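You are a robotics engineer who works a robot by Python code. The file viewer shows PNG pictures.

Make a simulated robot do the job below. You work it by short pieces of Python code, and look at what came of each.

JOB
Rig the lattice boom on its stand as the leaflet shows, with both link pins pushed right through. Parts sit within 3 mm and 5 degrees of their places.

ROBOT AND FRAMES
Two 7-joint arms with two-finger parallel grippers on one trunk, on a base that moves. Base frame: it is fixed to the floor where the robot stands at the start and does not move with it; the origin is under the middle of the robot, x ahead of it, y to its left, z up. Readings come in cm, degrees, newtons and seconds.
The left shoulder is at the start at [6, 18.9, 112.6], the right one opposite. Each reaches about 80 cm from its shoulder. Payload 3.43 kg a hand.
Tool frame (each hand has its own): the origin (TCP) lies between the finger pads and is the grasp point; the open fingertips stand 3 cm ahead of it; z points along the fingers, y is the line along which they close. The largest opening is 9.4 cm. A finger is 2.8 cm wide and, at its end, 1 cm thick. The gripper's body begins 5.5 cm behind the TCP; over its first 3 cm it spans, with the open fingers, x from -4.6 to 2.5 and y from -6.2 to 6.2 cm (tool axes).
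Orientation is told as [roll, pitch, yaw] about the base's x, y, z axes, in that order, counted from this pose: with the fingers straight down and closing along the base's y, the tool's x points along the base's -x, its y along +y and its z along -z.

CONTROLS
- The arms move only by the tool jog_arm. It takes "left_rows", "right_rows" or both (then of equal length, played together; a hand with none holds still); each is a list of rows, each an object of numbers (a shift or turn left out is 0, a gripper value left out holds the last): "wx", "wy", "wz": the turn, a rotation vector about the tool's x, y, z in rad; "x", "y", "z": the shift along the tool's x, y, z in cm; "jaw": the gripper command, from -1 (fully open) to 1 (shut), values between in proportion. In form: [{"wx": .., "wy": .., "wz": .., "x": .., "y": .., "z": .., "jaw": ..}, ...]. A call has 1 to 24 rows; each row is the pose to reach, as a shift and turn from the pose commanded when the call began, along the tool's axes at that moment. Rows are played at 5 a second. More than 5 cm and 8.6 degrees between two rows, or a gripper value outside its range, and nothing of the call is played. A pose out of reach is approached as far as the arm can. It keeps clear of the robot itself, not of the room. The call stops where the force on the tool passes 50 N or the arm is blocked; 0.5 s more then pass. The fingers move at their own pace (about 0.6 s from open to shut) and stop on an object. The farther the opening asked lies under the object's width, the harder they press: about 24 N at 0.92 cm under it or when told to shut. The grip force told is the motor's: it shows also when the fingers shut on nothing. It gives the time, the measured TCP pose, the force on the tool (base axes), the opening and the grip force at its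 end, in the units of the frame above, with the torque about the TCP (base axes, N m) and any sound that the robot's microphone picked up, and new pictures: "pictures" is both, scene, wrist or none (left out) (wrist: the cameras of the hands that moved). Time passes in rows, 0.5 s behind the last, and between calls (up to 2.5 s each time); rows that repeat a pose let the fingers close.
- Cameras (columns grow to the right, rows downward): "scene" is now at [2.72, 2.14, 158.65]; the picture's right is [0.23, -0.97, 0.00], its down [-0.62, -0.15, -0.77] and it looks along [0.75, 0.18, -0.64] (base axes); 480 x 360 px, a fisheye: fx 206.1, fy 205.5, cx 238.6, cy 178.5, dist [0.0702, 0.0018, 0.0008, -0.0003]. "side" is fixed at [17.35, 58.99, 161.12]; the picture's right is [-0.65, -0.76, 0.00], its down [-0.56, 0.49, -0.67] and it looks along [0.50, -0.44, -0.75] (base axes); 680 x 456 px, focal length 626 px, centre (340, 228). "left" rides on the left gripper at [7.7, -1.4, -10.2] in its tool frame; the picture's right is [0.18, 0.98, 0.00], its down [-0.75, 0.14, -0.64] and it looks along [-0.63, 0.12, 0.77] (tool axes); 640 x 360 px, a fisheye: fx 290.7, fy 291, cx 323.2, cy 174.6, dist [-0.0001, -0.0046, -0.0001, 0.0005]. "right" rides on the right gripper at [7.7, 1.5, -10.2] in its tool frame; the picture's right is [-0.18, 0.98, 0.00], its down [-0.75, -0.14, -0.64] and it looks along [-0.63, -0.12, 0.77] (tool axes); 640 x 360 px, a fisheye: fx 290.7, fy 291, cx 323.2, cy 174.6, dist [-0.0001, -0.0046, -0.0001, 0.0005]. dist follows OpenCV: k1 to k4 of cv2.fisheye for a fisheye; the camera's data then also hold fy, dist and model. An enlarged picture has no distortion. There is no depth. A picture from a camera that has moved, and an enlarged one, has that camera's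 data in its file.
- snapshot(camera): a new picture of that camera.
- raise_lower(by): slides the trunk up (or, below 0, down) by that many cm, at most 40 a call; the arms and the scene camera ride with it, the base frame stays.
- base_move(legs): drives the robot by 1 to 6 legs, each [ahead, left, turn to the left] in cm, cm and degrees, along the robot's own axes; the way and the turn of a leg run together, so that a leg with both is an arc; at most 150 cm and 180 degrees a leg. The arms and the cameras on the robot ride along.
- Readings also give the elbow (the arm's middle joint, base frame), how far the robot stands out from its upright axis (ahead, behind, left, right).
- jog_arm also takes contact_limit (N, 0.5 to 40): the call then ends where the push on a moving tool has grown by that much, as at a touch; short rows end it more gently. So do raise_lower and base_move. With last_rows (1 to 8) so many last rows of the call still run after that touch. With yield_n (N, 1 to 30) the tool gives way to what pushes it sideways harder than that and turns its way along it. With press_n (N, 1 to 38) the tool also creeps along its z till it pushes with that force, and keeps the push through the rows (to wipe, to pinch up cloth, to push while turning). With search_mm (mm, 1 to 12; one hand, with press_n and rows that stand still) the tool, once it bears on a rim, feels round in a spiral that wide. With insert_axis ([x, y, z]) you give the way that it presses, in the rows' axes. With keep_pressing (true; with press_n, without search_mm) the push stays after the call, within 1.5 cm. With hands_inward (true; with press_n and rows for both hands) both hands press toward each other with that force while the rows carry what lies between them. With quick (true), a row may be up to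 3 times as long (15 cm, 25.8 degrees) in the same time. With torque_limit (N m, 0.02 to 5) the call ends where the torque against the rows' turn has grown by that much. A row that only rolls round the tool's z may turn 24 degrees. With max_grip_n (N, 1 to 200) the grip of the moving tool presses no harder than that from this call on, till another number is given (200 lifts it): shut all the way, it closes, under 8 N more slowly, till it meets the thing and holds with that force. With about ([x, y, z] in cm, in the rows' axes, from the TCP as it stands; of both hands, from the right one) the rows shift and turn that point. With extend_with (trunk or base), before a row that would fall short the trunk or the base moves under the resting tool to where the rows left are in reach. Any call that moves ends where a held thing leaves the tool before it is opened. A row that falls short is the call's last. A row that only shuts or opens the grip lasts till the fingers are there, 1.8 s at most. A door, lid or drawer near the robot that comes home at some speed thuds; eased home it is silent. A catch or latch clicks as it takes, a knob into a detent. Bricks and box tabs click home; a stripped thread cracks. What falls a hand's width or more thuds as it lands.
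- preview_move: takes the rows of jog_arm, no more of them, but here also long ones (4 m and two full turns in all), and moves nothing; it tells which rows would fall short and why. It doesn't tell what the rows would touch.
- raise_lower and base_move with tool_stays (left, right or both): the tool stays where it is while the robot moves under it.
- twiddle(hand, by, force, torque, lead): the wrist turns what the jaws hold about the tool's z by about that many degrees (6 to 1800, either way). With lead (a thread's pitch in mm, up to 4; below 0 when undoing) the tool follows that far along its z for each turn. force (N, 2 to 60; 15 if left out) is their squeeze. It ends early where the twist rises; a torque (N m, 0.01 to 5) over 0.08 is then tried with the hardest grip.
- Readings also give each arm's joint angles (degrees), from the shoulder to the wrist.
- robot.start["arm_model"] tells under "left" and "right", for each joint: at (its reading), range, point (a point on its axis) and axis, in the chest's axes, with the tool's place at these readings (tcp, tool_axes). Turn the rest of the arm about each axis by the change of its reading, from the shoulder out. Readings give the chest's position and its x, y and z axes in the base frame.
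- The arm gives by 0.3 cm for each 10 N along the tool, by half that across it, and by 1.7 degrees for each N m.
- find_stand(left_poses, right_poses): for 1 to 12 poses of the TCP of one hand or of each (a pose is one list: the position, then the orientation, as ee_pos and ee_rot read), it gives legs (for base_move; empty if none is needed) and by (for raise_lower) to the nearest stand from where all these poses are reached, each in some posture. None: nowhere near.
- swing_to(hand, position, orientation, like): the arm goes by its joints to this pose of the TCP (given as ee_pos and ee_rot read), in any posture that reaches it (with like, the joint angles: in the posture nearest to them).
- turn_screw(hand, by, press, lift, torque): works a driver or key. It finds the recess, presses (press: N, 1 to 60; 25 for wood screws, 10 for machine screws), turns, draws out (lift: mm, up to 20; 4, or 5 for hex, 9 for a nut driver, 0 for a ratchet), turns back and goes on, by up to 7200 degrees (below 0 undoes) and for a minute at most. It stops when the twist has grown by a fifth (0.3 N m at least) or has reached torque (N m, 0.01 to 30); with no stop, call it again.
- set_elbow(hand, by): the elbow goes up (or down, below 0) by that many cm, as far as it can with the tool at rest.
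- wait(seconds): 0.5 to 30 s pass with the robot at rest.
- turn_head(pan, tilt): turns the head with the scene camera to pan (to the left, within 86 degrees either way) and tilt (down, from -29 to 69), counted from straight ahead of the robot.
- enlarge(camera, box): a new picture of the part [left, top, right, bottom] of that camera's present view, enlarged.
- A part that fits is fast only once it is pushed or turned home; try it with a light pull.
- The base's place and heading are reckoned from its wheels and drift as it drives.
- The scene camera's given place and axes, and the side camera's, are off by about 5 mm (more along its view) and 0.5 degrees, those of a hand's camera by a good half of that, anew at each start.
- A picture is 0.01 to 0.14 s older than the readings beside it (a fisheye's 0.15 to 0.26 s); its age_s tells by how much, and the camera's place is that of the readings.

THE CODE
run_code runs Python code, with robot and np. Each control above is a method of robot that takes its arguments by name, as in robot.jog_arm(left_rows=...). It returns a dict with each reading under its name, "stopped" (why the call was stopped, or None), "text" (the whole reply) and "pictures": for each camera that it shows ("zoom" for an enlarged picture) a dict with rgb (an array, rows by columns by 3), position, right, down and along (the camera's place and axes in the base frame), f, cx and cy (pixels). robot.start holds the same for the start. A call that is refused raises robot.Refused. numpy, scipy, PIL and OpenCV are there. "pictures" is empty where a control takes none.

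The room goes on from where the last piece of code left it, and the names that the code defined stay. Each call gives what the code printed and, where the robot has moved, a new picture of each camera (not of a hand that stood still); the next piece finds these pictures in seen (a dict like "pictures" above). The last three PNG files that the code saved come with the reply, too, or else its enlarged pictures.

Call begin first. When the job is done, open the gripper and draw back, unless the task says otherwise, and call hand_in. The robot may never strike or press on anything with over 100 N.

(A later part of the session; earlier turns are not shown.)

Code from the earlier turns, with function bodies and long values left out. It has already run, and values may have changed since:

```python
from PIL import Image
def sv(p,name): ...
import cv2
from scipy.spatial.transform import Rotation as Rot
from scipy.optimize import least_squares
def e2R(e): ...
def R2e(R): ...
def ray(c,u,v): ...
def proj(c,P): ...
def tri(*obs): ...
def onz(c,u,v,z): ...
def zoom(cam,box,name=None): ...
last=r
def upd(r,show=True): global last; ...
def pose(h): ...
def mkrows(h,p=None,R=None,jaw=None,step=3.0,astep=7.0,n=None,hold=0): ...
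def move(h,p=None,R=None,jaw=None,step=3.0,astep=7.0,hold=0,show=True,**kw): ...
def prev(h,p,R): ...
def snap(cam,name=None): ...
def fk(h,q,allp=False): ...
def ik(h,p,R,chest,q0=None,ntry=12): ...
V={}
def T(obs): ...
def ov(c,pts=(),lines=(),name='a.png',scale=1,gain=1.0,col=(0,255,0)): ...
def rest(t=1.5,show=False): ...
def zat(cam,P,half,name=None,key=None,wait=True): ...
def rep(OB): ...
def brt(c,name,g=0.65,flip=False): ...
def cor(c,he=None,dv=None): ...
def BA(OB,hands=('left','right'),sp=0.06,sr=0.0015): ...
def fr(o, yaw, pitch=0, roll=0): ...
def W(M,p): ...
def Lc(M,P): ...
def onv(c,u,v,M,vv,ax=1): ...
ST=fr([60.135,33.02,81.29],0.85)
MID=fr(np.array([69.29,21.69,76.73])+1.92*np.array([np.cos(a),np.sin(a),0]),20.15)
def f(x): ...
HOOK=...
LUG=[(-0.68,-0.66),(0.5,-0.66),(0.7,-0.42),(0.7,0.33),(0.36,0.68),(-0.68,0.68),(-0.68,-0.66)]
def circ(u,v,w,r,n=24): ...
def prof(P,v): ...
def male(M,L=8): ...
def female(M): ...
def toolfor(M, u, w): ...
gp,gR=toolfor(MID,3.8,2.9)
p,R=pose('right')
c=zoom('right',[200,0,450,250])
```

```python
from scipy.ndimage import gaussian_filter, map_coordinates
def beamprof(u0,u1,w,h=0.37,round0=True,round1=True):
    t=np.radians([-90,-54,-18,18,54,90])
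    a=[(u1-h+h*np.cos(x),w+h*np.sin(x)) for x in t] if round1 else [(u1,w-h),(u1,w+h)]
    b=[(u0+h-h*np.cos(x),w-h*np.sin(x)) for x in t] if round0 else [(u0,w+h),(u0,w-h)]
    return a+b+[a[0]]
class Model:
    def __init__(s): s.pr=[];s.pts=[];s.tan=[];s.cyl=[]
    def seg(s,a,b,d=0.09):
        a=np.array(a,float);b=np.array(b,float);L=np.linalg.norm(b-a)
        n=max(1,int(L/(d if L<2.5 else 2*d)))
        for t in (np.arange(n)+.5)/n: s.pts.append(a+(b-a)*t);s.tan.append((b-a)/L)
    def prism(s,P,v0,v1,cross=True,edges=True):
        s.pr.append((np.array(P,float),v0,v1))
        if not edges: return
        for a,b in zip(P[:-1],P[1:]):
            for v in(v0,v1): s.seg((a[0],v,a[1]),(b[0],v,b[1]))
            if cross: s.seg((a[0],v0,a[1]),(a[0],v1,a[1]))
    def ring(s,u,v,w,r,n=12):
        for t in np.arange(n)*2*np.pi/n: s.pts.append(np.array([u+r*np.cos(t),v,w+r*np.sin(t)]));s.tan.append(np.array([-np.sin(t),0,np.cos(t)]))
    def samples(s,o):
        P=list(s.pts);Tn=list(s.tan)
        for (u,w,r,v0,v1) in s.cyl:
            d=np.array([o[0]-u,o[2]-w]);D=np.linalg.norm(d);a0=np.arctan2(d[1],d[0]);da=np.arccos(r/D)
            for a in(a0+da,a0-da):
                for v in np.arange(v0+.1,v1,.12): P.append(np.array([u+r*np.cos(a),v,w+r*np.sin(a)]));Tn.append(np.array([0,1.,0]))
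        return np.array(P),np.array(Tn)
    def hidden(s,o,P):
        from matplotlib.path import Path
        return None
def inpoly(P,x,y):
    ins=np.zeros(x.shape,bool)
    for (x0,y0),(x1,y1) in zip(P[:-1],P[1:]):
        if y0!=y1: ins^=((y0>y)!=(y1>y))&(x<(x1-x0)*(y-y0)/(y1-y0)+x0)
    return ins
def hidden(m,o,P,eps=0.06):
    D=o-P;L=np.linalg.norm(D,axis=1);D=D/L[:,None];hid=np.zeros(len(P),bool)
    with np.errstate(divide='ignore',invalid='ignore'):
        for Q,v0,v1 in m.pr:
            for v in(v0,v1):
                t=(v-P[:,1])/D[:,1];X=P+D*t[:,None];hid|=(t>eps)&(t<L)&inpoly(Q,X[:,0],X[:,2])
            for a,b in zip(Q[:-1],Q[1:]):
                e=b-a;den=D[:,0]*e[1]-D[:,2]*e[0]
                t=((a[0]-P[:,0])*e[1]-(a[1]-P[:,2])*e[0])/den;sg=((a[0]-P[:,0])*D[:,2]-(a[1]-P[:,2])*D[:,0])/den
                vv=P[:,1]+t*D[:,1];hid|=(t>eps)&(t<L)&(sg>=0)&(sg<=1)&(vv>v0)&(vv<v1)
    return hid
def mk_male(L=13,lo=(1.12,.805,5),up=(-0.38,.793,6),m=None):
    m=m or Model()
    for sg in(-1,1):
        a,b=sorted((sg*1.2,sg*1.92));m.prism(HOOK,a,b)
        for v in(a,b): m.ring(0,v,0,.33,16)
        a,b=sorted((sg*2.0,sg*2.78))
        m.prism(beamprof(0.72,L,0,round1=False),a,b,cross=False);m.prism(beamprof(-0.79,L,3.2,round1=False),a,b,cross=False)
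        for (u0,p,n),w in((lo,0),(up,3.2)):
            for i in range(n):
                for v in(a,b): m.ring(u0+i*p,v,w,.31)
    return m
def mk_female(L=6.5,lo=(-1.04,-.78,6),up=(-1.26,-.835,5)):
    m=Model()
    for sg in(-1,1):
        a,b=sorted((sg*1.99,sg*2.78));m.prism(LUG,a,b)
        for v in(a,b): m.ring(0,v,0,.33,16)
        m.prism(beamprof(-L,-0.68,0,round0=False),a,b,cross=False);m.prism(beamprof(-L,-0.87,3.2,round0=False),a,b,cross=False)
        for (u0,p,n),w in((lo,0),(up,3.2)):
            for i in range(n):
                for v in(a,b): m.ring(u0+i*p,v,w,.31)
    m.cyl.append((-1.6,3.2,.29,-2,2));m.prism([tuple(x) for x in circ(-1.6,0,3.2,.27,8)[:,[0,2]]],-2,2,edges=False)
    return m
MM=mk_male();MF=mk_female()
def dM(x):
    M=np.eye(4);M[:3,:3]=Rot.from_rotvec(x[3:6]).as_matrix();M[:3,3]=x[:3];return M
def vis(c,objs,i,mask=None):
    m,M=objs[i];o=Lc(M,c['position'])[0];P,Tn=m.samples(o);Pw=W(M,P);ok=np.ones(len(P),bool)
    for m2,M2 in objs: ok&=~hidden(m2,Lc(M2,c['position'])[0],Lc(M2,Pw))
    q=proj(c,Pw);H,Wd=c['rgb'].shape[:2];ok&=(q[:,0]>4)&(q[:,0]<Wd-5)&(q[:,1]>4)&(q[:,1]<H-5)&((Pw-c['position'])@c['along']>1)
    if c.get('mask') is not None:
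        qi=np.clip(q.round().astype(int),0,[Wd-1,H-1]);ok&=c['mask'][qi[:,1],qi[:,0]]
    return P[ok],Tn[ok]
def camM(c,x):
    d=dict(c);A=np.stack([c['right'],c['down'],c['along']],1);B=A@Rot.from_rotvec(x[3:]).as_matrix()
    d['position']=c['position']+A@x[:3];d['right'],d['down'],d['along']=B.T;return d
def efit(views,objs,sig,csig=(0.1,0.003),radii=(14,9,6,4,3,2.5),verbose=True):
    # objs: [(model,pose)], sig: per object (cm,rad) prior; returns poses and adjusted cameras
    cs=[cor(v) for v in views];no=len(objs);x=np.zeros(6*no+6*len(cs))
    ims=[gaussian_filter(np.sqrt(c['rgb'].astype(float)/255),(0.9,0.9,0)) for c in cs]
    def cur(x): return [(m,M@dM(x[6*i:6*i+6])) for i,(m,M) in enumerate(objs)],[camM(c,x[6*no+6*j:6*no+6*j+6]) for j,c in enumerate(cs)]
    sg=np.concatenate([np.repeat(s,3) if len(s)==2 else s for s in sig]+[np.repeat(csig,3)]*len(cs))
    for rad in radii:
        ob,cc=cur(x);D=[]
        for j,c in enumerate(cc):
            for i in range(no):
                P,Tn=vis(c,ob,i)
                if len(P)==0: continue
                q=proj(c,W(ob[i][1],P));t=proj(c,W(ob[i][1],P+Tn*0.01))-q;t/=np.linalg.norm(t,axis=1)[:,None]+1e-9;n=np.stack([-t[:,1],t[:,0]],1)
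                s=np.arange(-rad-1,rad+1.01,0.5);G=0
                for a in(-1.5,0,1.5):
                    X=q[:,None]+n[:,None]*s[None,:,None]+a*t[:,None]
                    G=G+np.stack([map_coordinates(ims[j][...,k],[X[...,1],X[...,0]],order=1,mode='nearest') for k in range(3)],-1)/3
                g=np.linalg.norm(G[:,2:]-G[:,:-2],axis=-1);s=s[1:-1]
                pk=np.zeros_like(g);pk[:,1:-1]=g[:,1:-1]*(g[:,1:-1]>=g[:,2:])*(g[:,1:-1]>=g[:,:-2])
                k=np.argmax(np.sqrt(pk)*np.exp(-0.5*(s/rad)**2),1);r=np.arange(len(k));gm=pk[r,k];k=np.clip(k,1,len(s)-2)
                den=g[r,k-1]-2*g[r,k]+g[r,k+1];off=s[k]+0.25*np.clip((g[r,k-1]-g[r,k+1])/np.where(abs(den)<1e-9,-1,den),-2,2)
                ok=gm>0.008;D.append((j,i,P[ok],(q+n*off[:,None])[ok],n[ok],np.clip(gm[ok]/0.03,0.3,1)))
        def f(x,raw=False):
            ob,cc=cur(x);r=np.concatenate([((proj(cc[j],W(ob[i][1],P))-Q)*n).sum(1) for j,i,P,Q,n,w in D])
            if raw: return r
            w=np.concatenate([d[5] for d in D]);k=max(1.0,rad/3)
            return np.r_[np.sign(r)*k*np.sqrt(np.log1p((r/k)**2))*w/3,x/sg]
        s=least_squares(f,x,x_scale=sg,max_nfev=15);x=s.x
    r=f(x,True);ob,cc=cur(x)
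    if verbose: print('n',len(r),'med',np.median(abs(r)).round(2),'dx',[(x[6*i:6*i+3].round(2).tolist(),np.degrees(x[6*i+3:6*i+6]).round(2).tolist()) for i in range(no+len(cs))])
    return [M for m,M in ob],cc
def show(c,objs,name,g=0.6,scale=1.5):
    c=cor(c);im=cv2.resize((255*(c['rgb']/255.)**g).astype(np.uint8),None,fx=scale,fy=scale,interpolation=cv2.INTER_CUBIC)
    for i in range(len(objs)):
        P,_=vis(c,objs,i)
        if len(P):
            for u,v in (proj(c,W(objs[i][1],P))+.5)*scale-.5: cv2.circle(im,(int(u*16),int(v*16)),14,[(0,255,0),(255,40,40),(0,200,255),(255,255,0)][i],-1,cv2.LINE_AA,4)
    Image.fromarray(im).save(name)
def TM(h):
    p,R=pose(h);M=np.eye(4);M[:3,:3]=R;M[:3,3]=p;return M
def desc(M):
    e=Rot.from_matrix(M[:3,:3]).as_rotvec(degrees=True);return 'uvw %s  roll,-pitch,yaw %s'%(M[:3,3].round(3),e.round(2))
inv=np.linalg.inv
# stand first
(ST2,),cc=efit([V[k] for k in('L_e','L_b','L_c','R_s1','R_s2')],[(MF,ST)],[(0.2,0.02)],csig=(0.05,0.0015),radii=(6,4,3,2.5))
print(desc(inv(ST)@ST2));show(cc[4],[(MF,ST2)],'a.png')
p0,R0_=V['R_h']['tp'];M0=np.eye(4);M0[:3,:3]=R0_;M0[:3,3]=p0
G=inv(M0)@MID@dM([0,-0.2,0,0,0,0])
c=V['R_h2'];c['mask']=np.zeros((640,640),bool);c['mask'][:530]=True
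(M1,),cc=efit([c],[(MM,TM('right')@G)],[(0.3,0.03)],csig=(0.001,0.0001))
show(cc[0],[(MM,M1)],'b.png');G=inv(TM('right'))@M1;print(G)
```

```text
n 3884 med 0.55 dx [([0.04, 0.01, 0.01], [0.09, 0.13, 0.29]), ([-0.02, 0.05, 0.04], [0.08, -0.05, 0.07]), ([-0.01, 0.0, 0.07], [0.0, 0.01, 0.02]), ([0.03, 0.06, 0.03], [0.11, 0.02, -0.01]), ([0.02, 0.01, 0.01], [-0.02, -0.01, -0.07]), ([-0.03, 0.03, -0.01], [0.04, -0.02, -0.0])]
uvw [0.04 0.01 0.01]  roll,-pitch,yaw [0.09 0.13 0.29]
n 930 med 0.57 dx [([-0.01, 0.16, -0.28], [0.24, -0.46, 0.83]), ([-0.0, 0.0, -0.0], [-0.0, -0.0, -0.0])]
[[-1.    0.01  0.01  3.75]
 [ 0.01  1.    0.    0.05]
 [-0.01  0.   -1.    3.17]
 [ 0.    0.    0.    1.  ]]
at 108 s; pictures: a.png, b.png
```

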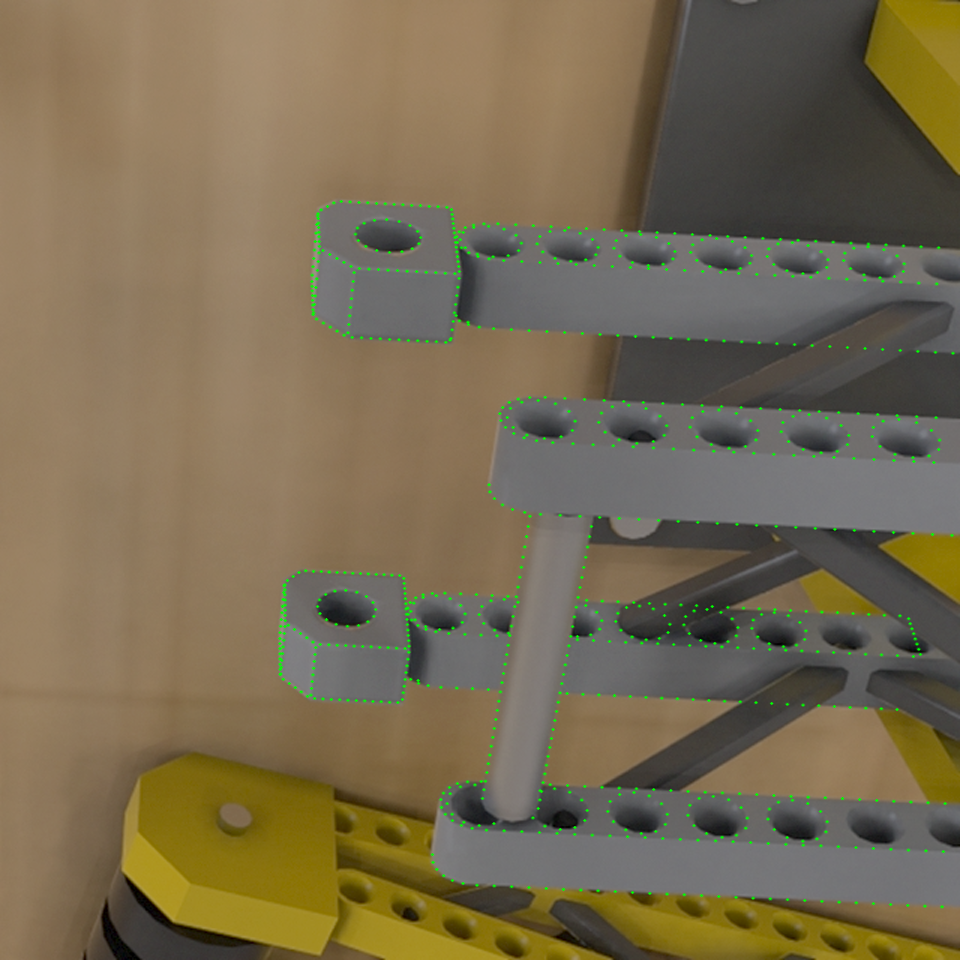

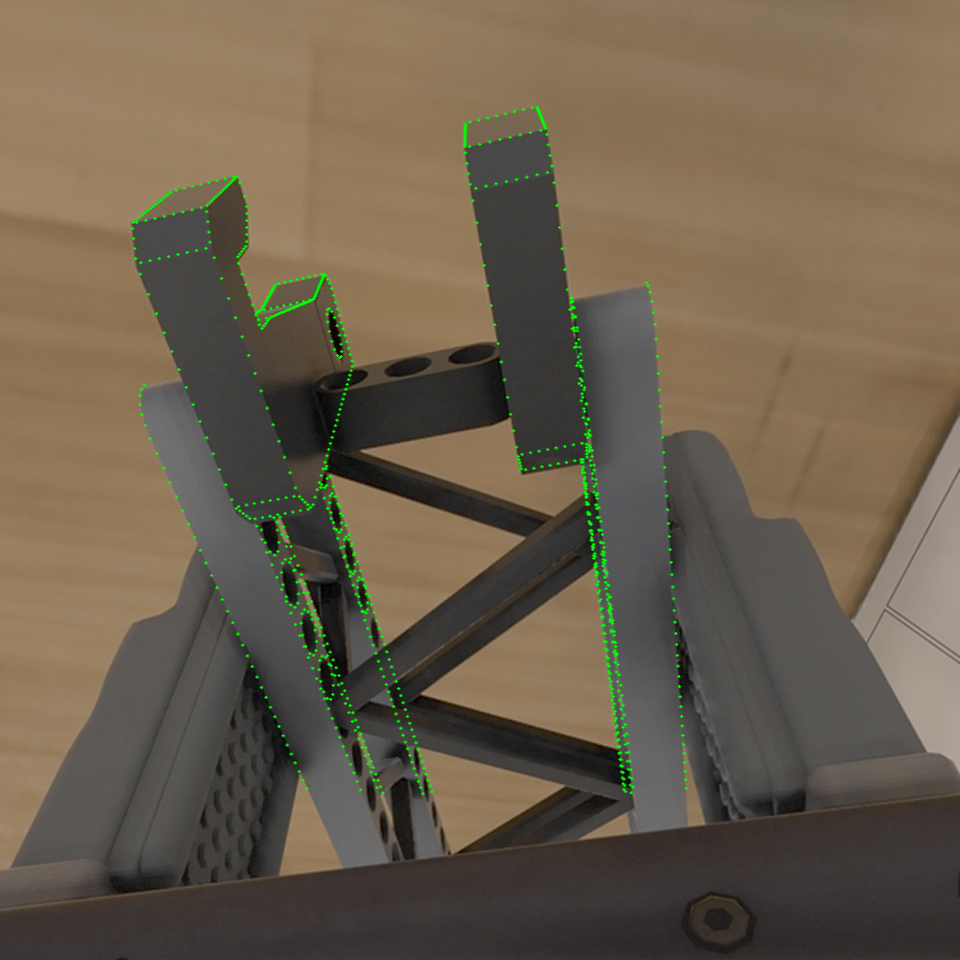

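```python
ST=ST2
ch=np.array(last['chest position'])
for dz in(0,8):
  for p,e in [([50,40,87],[0,-15,-25]),([50,42,86],[0,-20,-35]),([51,38,86],[0,-20,-10]),([53,45,88],[0,-15,-50])]:
    print(dz,p,e,[s.round() for s in ik('left',p,e,ch+[0,0,dz],last['left_joint angles'],4)])
prev('left',[50,40,87],[0,-15,-25])
Tt=ST@dM([1,0,2.2,0,0,0])@inv(G);print(Tt[:3,3],R2e(Tt[:3,:3]))
```

```text
0 [50, 40, 87] [0, -15, -25] [array([ 11.,  16.,  39., 138., -20., -26., -16.]), array([  11.,  -18.,   75.,  116.,  121.,   10., -156.])]
0 [50, 42, 86] [0, -20, -35] [array([ 24.,  20.,  40., 135., -35., -30., -26.]), array([  24.,  -15.,   77.,  113.,  110.,   18., -168.])]
0 [51, 38, 86] [0, -20, -10] [array([  1.,  19.,  42., 138.,  -6., -38.,  -5.])]
0 [53, 45, 88] [0, -15, -50] [array([  25.,   -1.,   58.,  112.,   66.,   16., -140.])]
8 [50, 40, 87] [0, -15, -25] [array([ 11.,  35.,  45., 125., -14., -38., -24.])]
8 [50, 42, 86] [0, -20, -35] [array([ 24.,  38.,  46., 122., -27., -40., -36.])]
8 [51, 38, 86] [0, -20, -10] [array([  0.,  38.,  48., 124.,  -5., -49.,  -7.])]
8 [53, 45, 88] [0, -15, -50] [array([ 25.,  33.,  40., 118., -46., -20., -31.]), array([  25.,    6.,   78.,   92.,   87.,   15., -162.])]
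left hand would fall short: row 8 (row 8: the arm would meet the robot's body; short by 0.9 cm and 2.0 degrees; the last pose is in reach with the trunk moved by 5.0 cm; with extend_with the robot looks for a place from which the rows are in reach)
[60.14 28.18 86.61] [  0.15   0.89 -89.44]
at 108 s; pictures: scene, side
```

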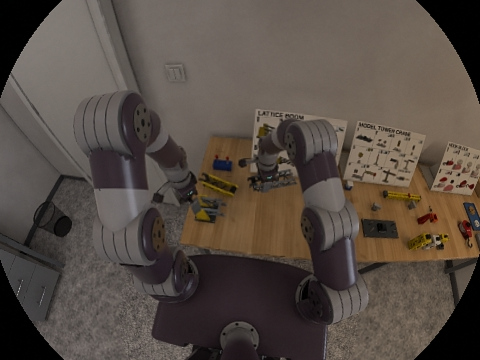

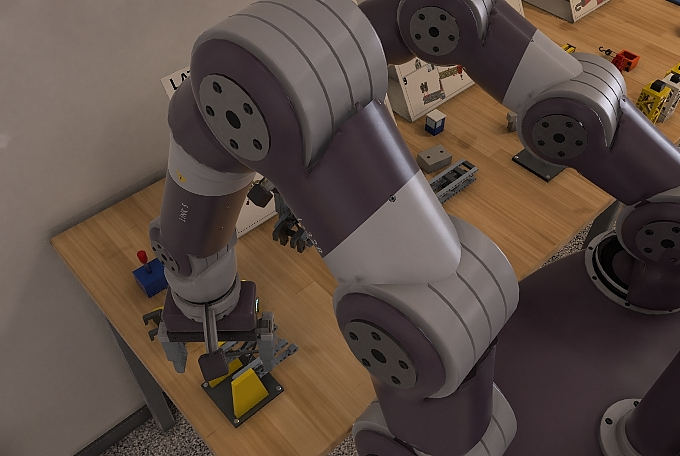

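```python
upd(robot.raise_lower(by=7),False)
move('left',[50,41,96],[0,-15,-25],show=False)
move('left',[50,40,87],[0,-15,-25])
def goto(h,M,G,**kw):
    Tt=M@inv(G);return move(h,Tt[:3,3],Tt[:3,:3],**kw)
goto('right',ST@dM([5,0,7,0,0,0]),G,show=False)
goto('right',ST@dM([1.5,0,3,0,0,0]),G,step=1.5)
def two(J,half=(60,125),wait=True):
    a=zat('left',W(J,[0,0,2.2]),half[0],wait=wait)
    b=zoom('right',[190,0,450,240]);b['hand']='right';b['tp']=pose('right')
    return a,b
a,b=two(ST)
objs=[(MF,ST),(MM,TM('right')@G)];show(a,objs,'a.png');show(b,objs,'b.png')
```

```text
l [49.95 39.76 86.88] [ -0.2 -14.9 -24.8] F [ 0.  -0.1  0.1] T [0.01 0.02 0.01] op 9.4 g 0.1 q [   9.9  -15.2   94.5   98.   137.6   12.8 -172.3]
r [72.3  18.83 94.79] [  0.2   0.2 -69.6] F [ 0.2  0.4 -1.4] T [ 0.04 -0.01  0.01] op 5.97 g 23.2 q [-21.5  58.   -8.8  93.7   0.3  36.7  91. ]
["left joints allow a turn about the tool's z of: [0.0, -360.0]"]
l [49.97 39.81 86.88] [ -0.2 -14.9 -24.8] F [-0.6 -0.2  0.1] T [0.   0.01 0.06] op 9.4 g 0.2 q [   9.9  -15.    94.2   97.9  137.4   12.8 -172.1]
r [60.09 27.79 87.38] [  0.1   1.1 -89.4] F [-0.1 -0.8  0. ] T [ 0.02  0.   -0.02] op 5.97 g 23.5 q [-39.3  58.2  -0.1 103.5   2.5  17.5 126.5]
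["right joints allow a turn about the tool's z of: [40.0, -300.0]"]
at 117 s; pictures: scene, right, left, side, a.png, b.png
```

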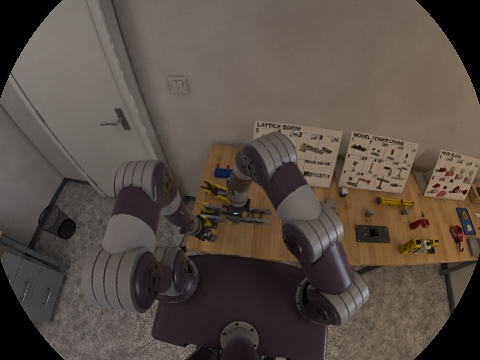

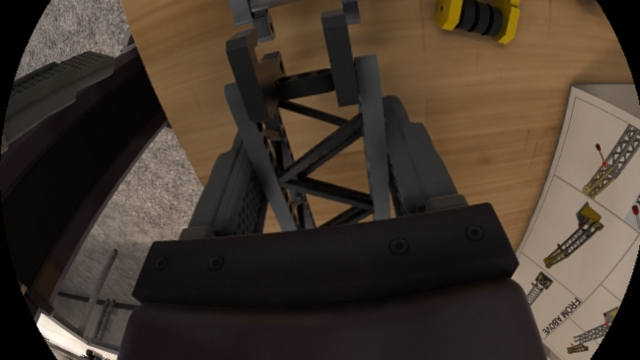

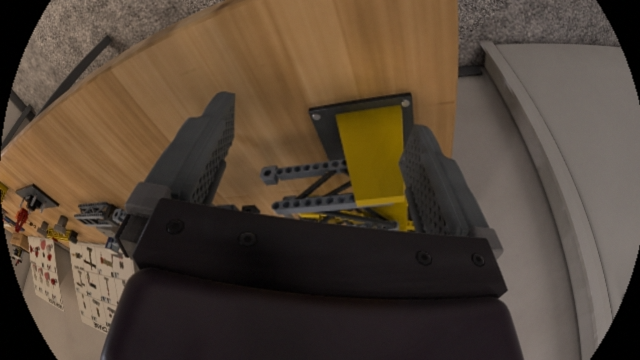

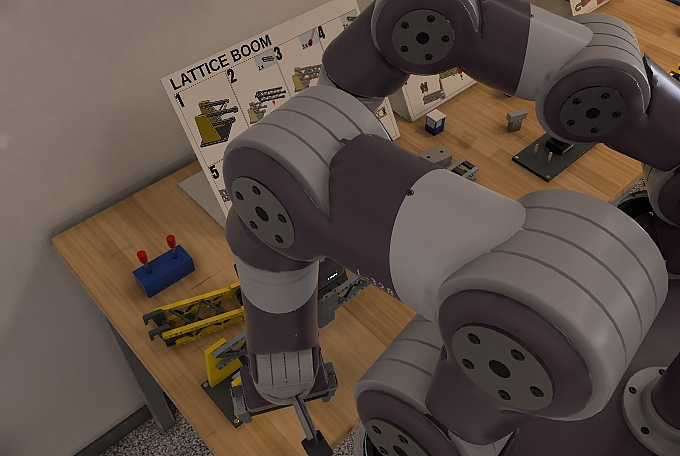

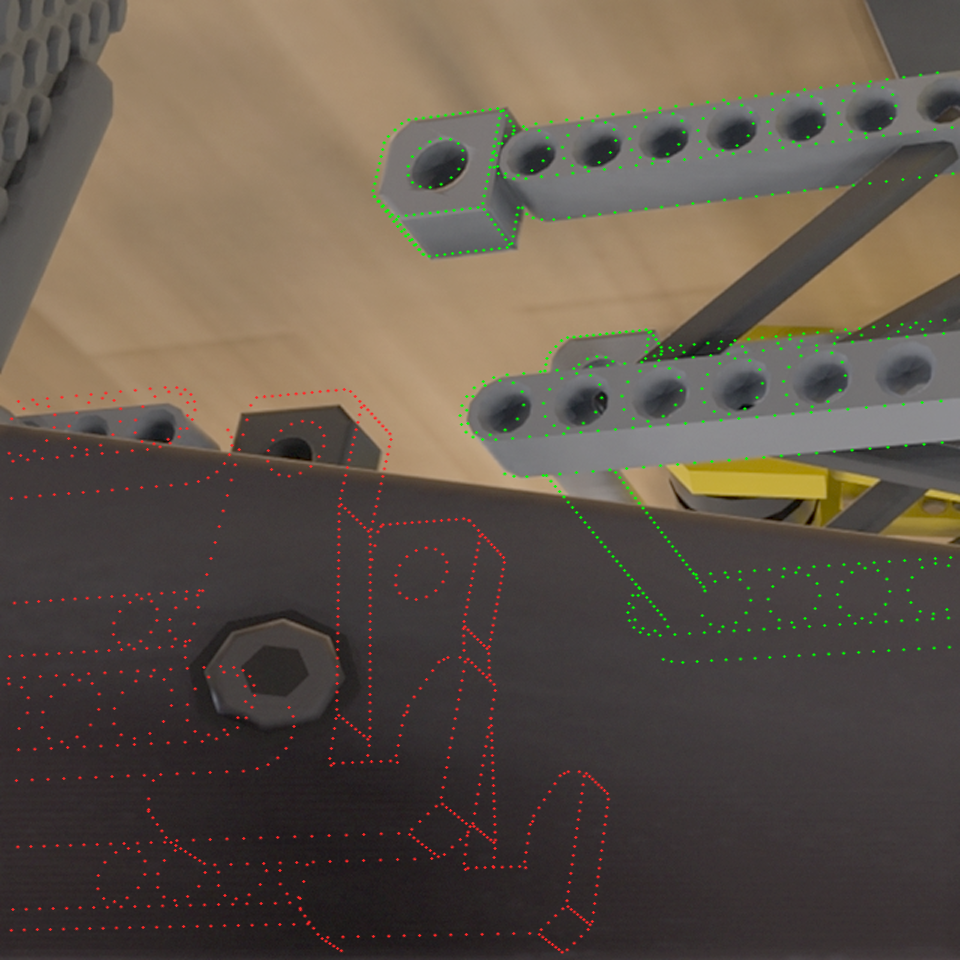

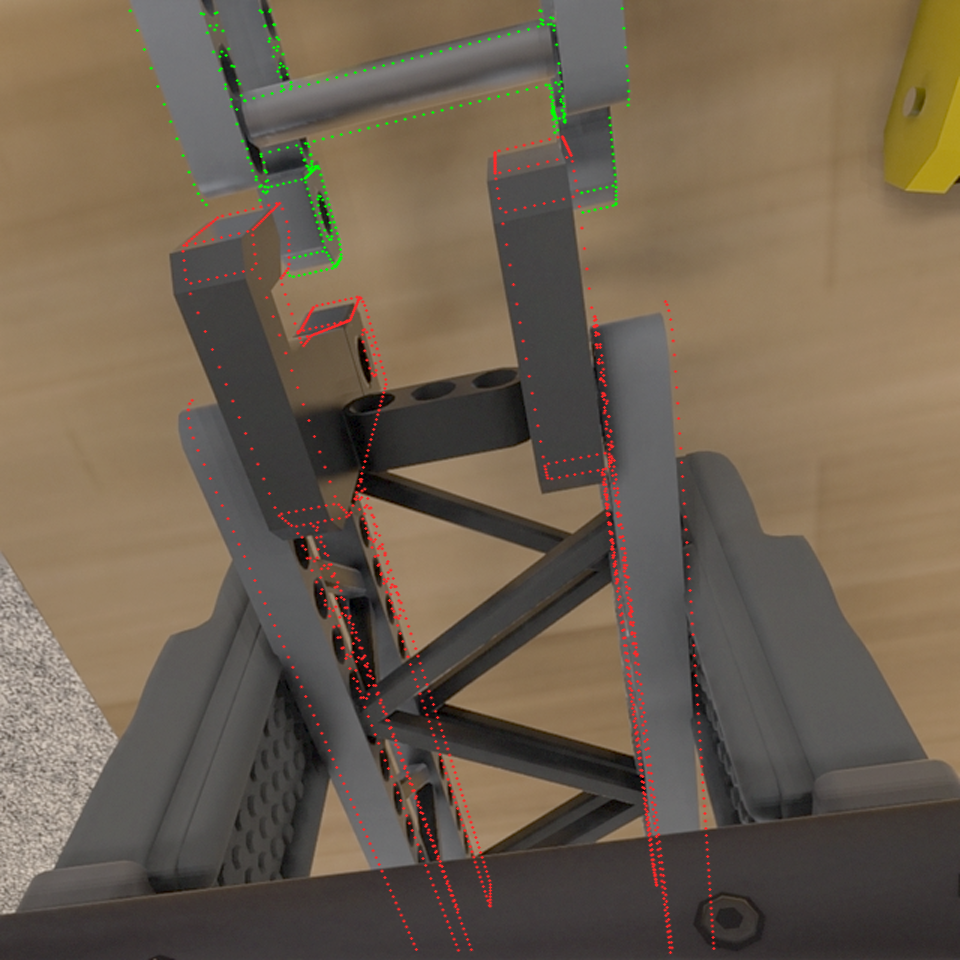

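```python
FE={h:robot.start['pictures'][h] for h in('left','right')}
RAIL={'left':[(110,240),(155,196),(240,206),(320,219),(410,229),(495,234),(520,290),(520,360),(100,360)],
      'right':[(125,295),(148,238),(240,232),(320,224),(410,213),(493,200),(525,270),(550,360),(110,360)]}
FING={'left':[[(238,90),(236,135),(212,208),(120,200),(150,165),(185,118),(216,88)],[(414,121),(433,126),(460,160),(503,235),(410,232),(396,160)]],
      'right':[[(232,121),(248,162),(230,238),(138,240),(185,160),(212,125)],[(410,90),(432,89),(470,120),(527,200),(436,212),(410,138)]]}
def addmask(c,fingers=True):
    h=c['hand'];fe=FE[h];m=np.ones(c['rgb'].shape[:2],np.uint8)
    H,Wd=m.shape;uu,vv=np.meshgrid(np.arange(Wd),np.arange(H));x=(uu-c['cx'])/c['f'];y=(vv-c['cy'])/c['f']
    r=np.hypot(x,y)+1e-9;th=np.arctan(r);k=fe['dist'];td=th*(1+k[0]*th**2+k[1]*th**4+k[2]*th**6+k[3]*th**8)
    U=x/r*td*fe['f']+fe['cx'];Vv=y/r*td*fe['fy']+fe['cy'];bad=np.zeros(m.shape,bool)
    for P in [RAIL[h]]+(FING[h] if fingers else []): bad|=inpoly(np.array(P+P[:1],float),U,Vv)
    c['mask']=~bad;return c
def two(J,half=(60,125),wait=True,box=[190,0,450,240]):
    a=addmask(zat('left',W(J,[0,0,2.2]),half[0],wait=wait))
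    b=zoom('right',box);b['hand']='right';b['tp']=pose('right');addmask(b,False)
    return a,b
def meas(J,G,MFm,MMm,radii=(12,8,5,3,2.5),**kw):
    a,b=two(J,**kw)
    (J2,M2),cc=efit([a,b],[(MFm,J),(MMm,TM('right')@G)],[(0.02,0.002),(0.2,0.01)],radii=radii)
    objs=[(MFm,J2),(MMm,M2)];show(cc[0],objs,'a.png');show(cc[1],objs,'b.png')
    rel=inv(J2)@M2;print('REL',desc(rel));return rel
move('left',[50,39,90],[0,-19,-25])
rel=meas(ST,G,MF,MM)
```

```text
l [50.22 39.06 90.14] [ -0.6 -18.5 -25.1] F [ 0.2  0.  -0.3] T [ 0.   -0.01 -0.01] op 9.4 g 0.1 q [  10.1  -19.    87.7  107.6  134.9   15.7 -170. ]
r [60.08 27.74 87.4 ] [  0.1   1.1 -89.4] F [ 0.6  0.3 -1.2] T [0.04 0.01 0.  ] op 5.97 g 23.5 q [-39.3  58.2  -0.1 103.5   2.6  17.5 126.4]
["left joints allow a turn about the tool's z of: [0.0, 0.0]"]
n 2282 med 0.54 dx [([-0.01, 0.0, 0.0], [0.04, -0.03, -0.01]), ([0.1, -0.1, 0.13], [0.14, -0.2, -0.09]), ([-0.05, -0.03, 0.05], [0.25, -0.04, 0.09]), ([-0.03, 0.01, 0.08], [-0.09, 0.09, -0.02])]
REL uvw [ 1.53 -0.19  3.13]  roll,-pitch,yaw [ 0.06  0.04 -0.04]
at 119 s; pictures: scene, left, side, a.png, b.png
```

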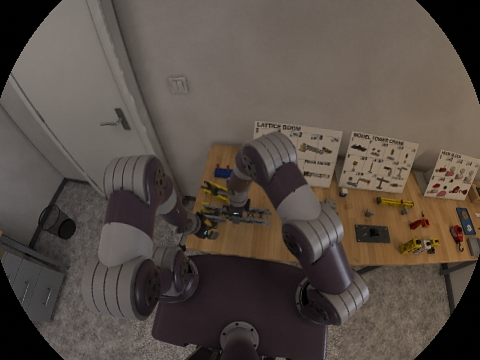

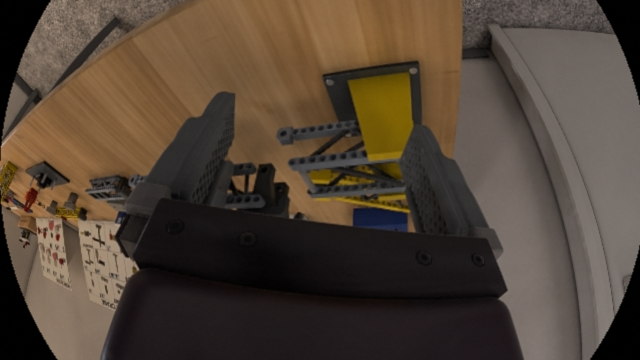

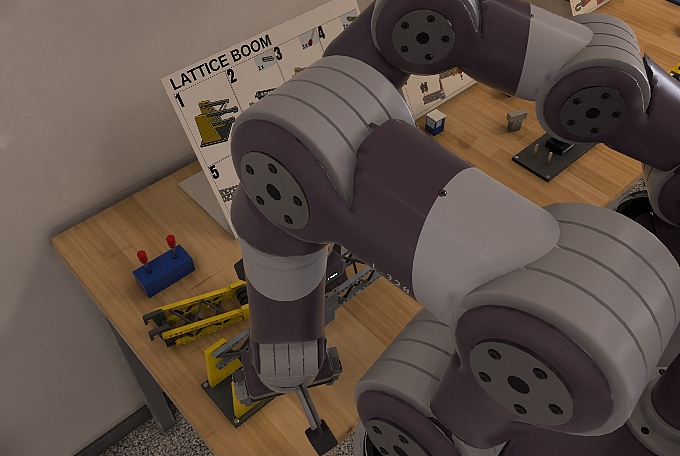

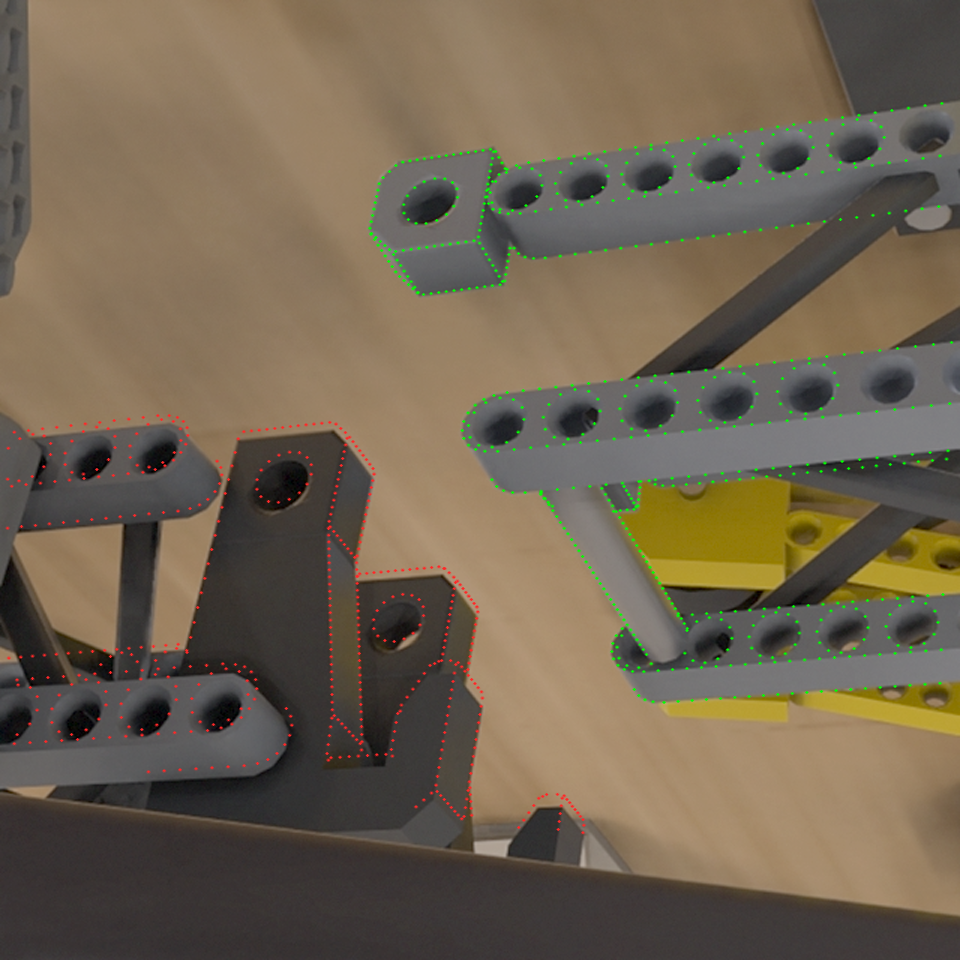

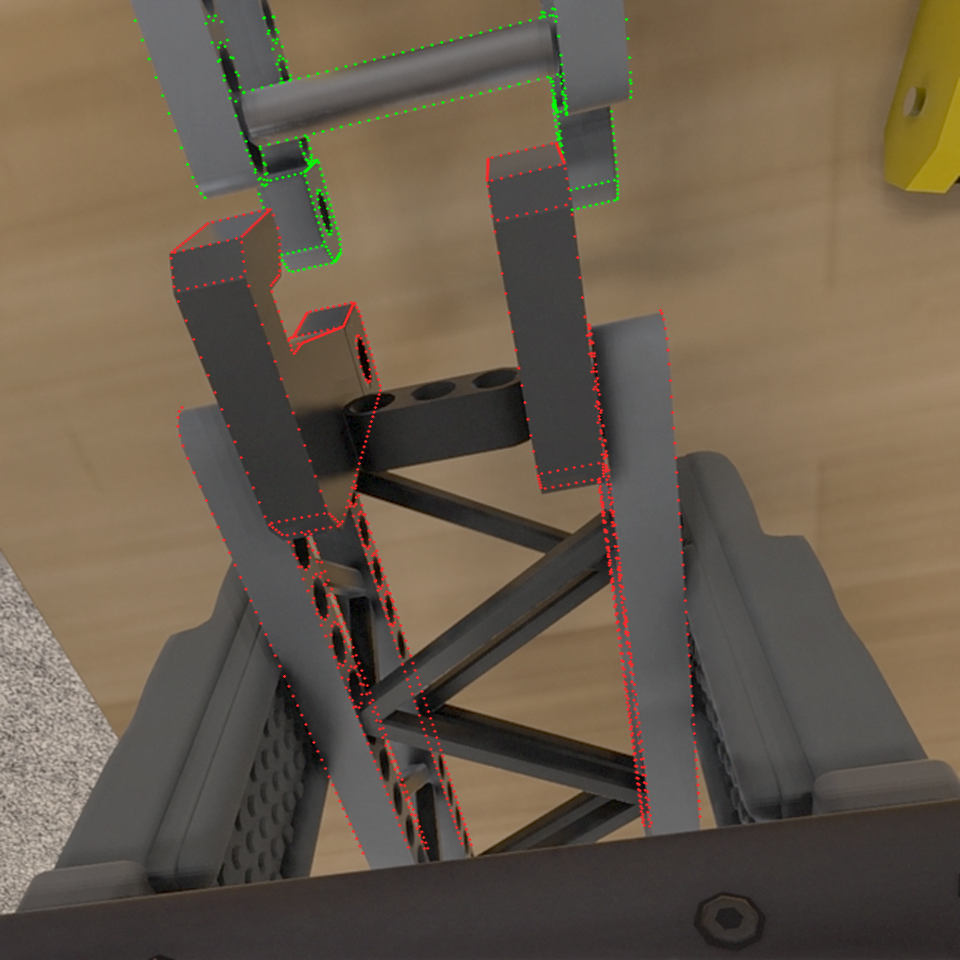

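```python
a,b=two(ST,wait=False)
for dw in(0.25,0.35):
    (J2,M2),cc=efit([a,b],[(MF,ST),(MM,ST@rel@dM([0,0,dw-0.12,0,0,0]))],[(0.02,0.002),(0.3,0.01)],radii=(8,5,3,2.5,2.5))
    print(desc(inv(J2)@M2))
objs=[(MF,J2),(MM,M2)];show(cc[0],objs,'a.png');show(cc[1],objs,'b.png')
print(inv(TM('right'))@M2)
```

```text
n 2461 med 0.55 dx [([-0.0, 0.0, 0.0], [0.04, -0.06, 0.01]), ([-0.01, 0.01, -0.02], [0.08, 0.12, -0.09]), ([-0.05, -0.04, 0.07], [0.24, -0.05, 0.06]), ([-0.02, 0.07, 0.02], [-0.03, 0.05, 0.01])]
uvw [ 1.52 -0.18  3.23]  roll,-pitch,yaw [ 0.1   0.22 -0.14]
n 2461 med 0.55 dx [([-0.0, 0.0, 0.0], [0.04, -0.06, 0.01]), ([-0.01, 0.01, -0.12], [0.08, 0.12, -0.09]), ([-0.05, -0.04, 0.07], [0.24, -0.05, 0.06]), ([-0.02, 0.07, 0.02], [-0.03, 0.05, 0.01])]
uvw [ 1.52 -0.18  3.23]  roll,-pitch,yaw [ 0.1   0.22 -0.14]
[[-1.    0.01  0.01  3.66]
 [ 0.01  1.   -0.   -0.04]
 [-0.01 -0.   -1.    2.94]
 [ 0.    0.    0.    1.  ]]
at 119 s; pictures: a.png, b.png
```

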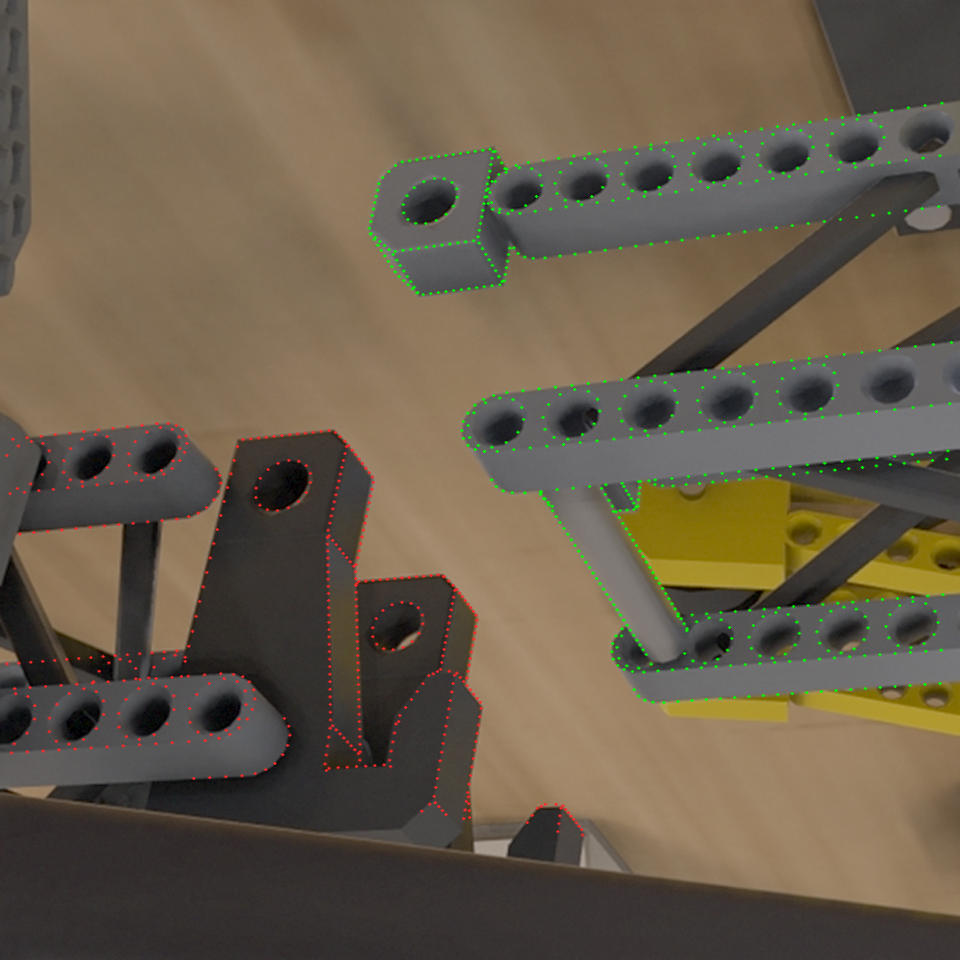

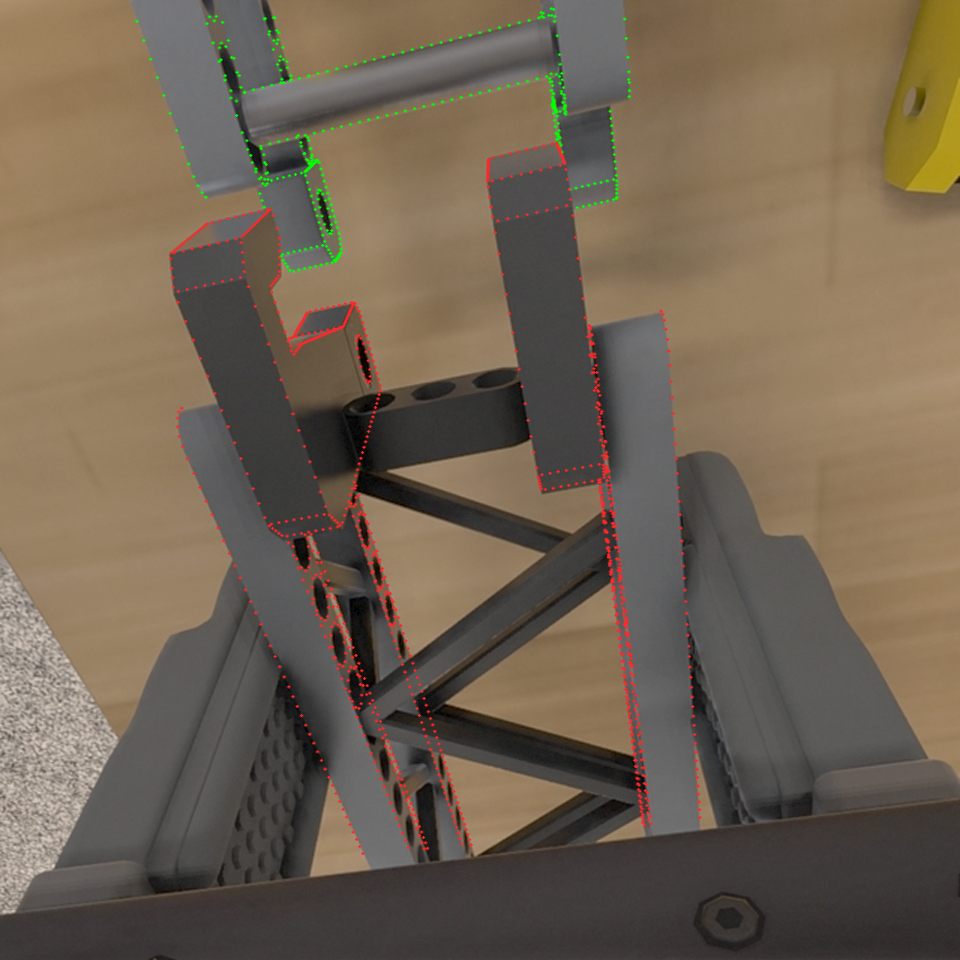

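```python
rel=inv(J2)@M2;G=inv(TM('right'))@M2
def tgt(pitch=0,du=0,dw=0,dv=0):
    b=np.array([-1.6,0,3.2]);return dM([du,dv,dw,0,0,0])@dM([*b,0,0,0])@dM([0,0,0,0,-np.radians(pitch),0])@dM([*-b,0,0,0])
def rowsD(D,n=1,hold=0,jaw=None):
    w=Rot.from_matrix(D[:3,:3]).as_rotvec();d=D[:3,3];rows=[]
    for i in list(range(1,n+1))+[n]*hold:
        t=i/n;r=dict(zip(('x','y','z','wx','wy','wz'),[float(v) for v in np.r_[d*t,w*t]]))
        if jaw is not None:r['jaw']=jaw
        rows.append(r)
    return rows
def relmove(h,G,rel,t,n=4,hold=1,show=True,**kw):
    D=G@inv(rel)@t@inv(G);return upd(robot.jog_arm(**{h+'_rows':rowsD(D,n,hold)},**kw),show)
relmove('right',G,rel,tgt(3,0.5,1.6),contact_limit=4)
rel=meas(ST,G,MF,MM)
```

```text
l [50.22 39.08 90.14] [ -0.6 -18.5 -25.1] F [0.5 0.  0.3] T [0.01 0.01 0.01] op 9.4 g 0.0 q [  10.1  -18.9   87.6  107.6  134.9   15.8 -170. ]
r [60.3  28.73 86.09] [  0.1  -2.3 -89.4] F [-0.2  1.6 -0.9] T [0.02 0.01 0.  ] op 5.97 g 23.1 q [-41.5  62.2  -0.9  98.4  -4.8  21.7 135.4]
["right joints allow a turn about the tool's z of: [30.0, -310.0]"]
n 2516 med 0.56 dx [([-0.0, 0.0, 0.0], [0.04, -0.05, 0.02]), ([-0.12, 0.01, -0.04], [-0.01, 0.22, 0.2]), ([-0.06, -0.04, 0.06], [0.24, -0.04, 0.1]), ([-0.03, 0.04, -0.04], [-0.06, 0.01, 0.05])]
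REL uvw [0.59 0.09 1.67]  roll,-pitch,yaw [ 0.06 -2.88  0.06]
at 122 s; pictures: scene, right, side, a.png, b.png
```

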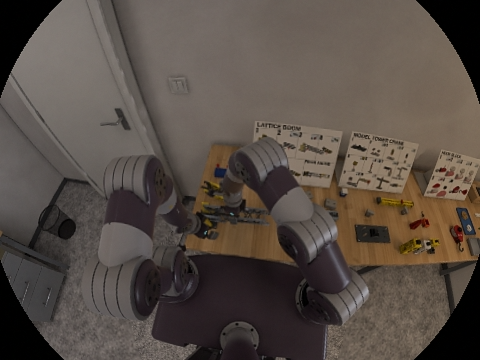

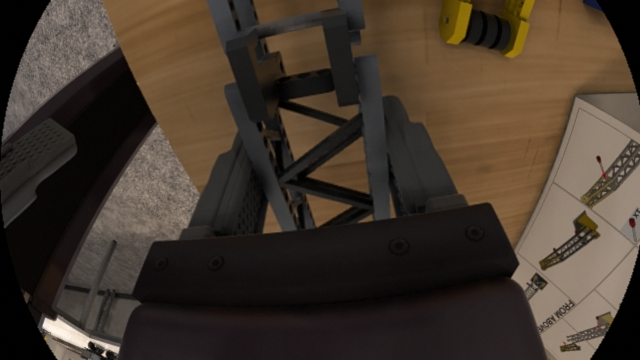

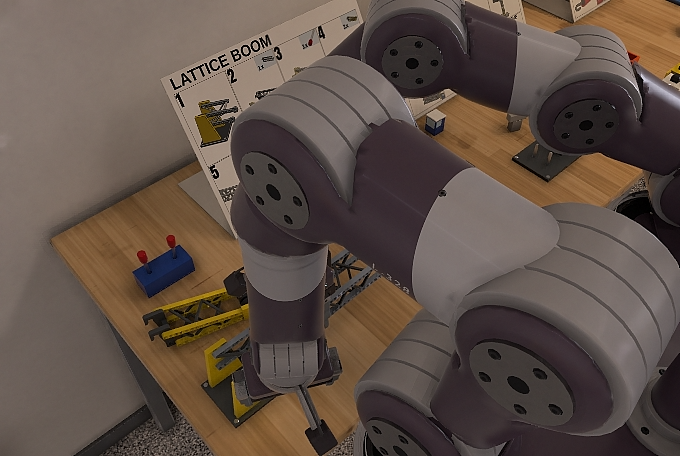

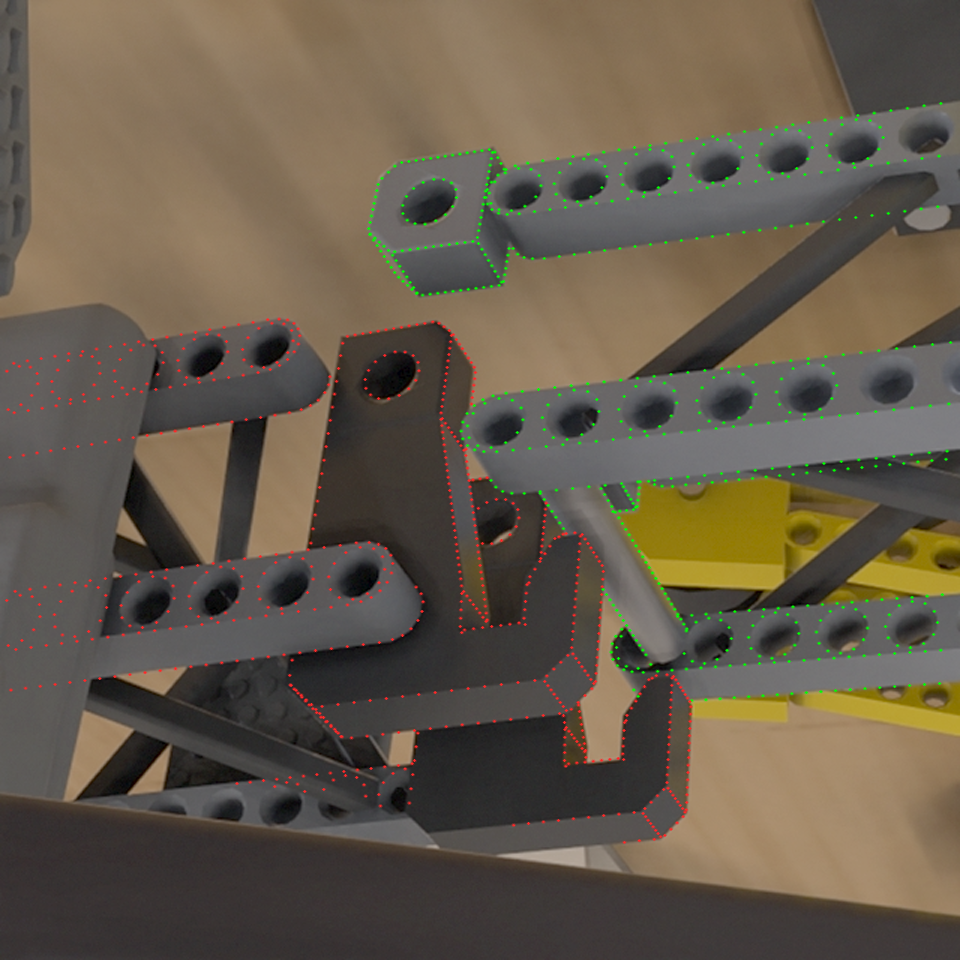

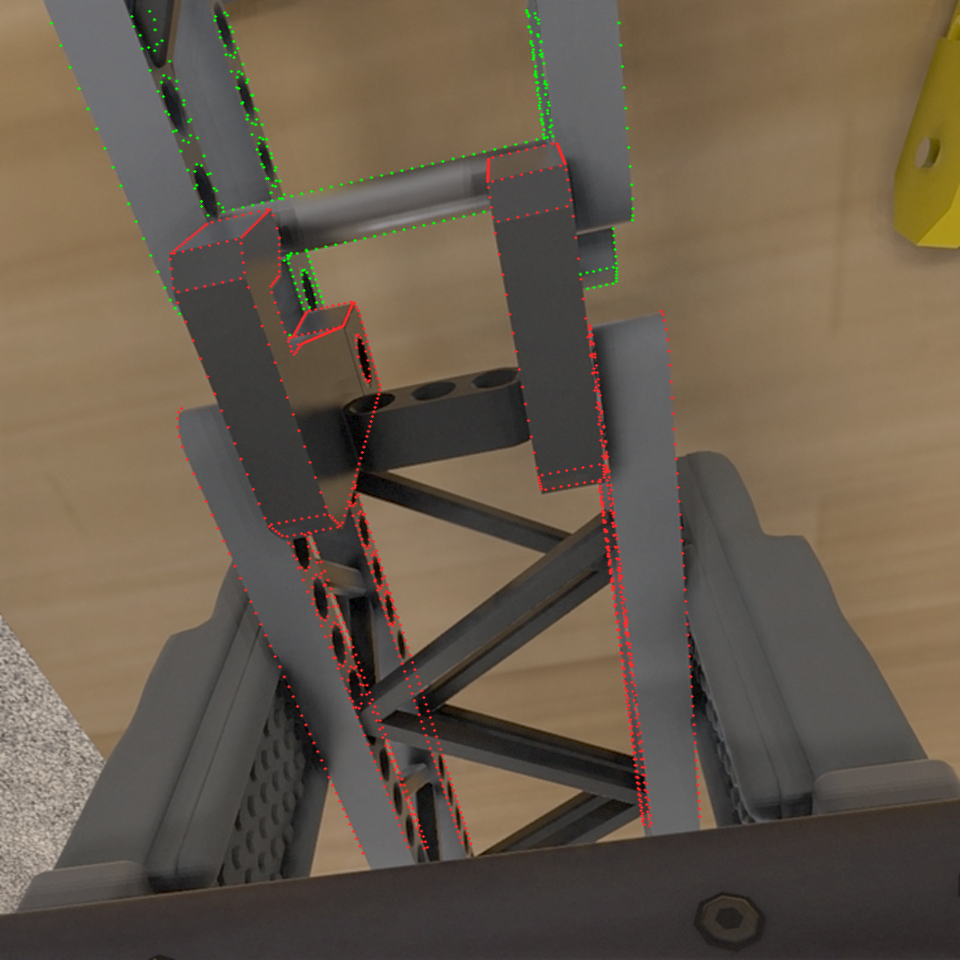

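```python
def tonly(rel,t):
    t=t.copy();t[:3,:3]=rel[:3,:3];return t
relmove('right',G,rel,tonly(rel,tgt(3,0.25,1.35)),n=3,contact_limit=4)
rel=meas(ST,G,MF,MM)
```

```text
l [50.22 39.07 90.14] [ -0.6 -18.5 -25.1] F [1.2 0.5 0.7] T [ 0.   -0.01  0.01] op 9.4 g 0.0 q [  10.1  -18.9   87.6  107.6  134.9   15.8 -170. ]
r [60.25 28.96 85.9 ] [  0.1  -2.2 -89.4] F [ 0.7 -0.9 -0.8] T [0.   0.   0.01] op 5.97 g 23.6 q [-41.7  62.6  -0.9  98.   -4.8  21.7 135.5]
["right joints allow a turn about the tool's z of: [30.0, -310.0]"]
n 2512 med 0.6 dx [([-0.0, 0.0, 0.0], [0.03, -0.05, 0.02]), ([-0.06, 0.04, -0.09], [-0.05, 0.24, 0.13]), ([-0.05, -0.04, 0.07], [0.24, -0.05, 0.1]), ([-0.11, 0.07, -0.04], [-0.06, 0.0, 0.03])]
REL uvw [0.43 0.07 1.44]  roll,-pitch,yaw [ 0.03 -2.85 -0.01]
at 124 s; pictures: scene, side, a.png, b.png
```

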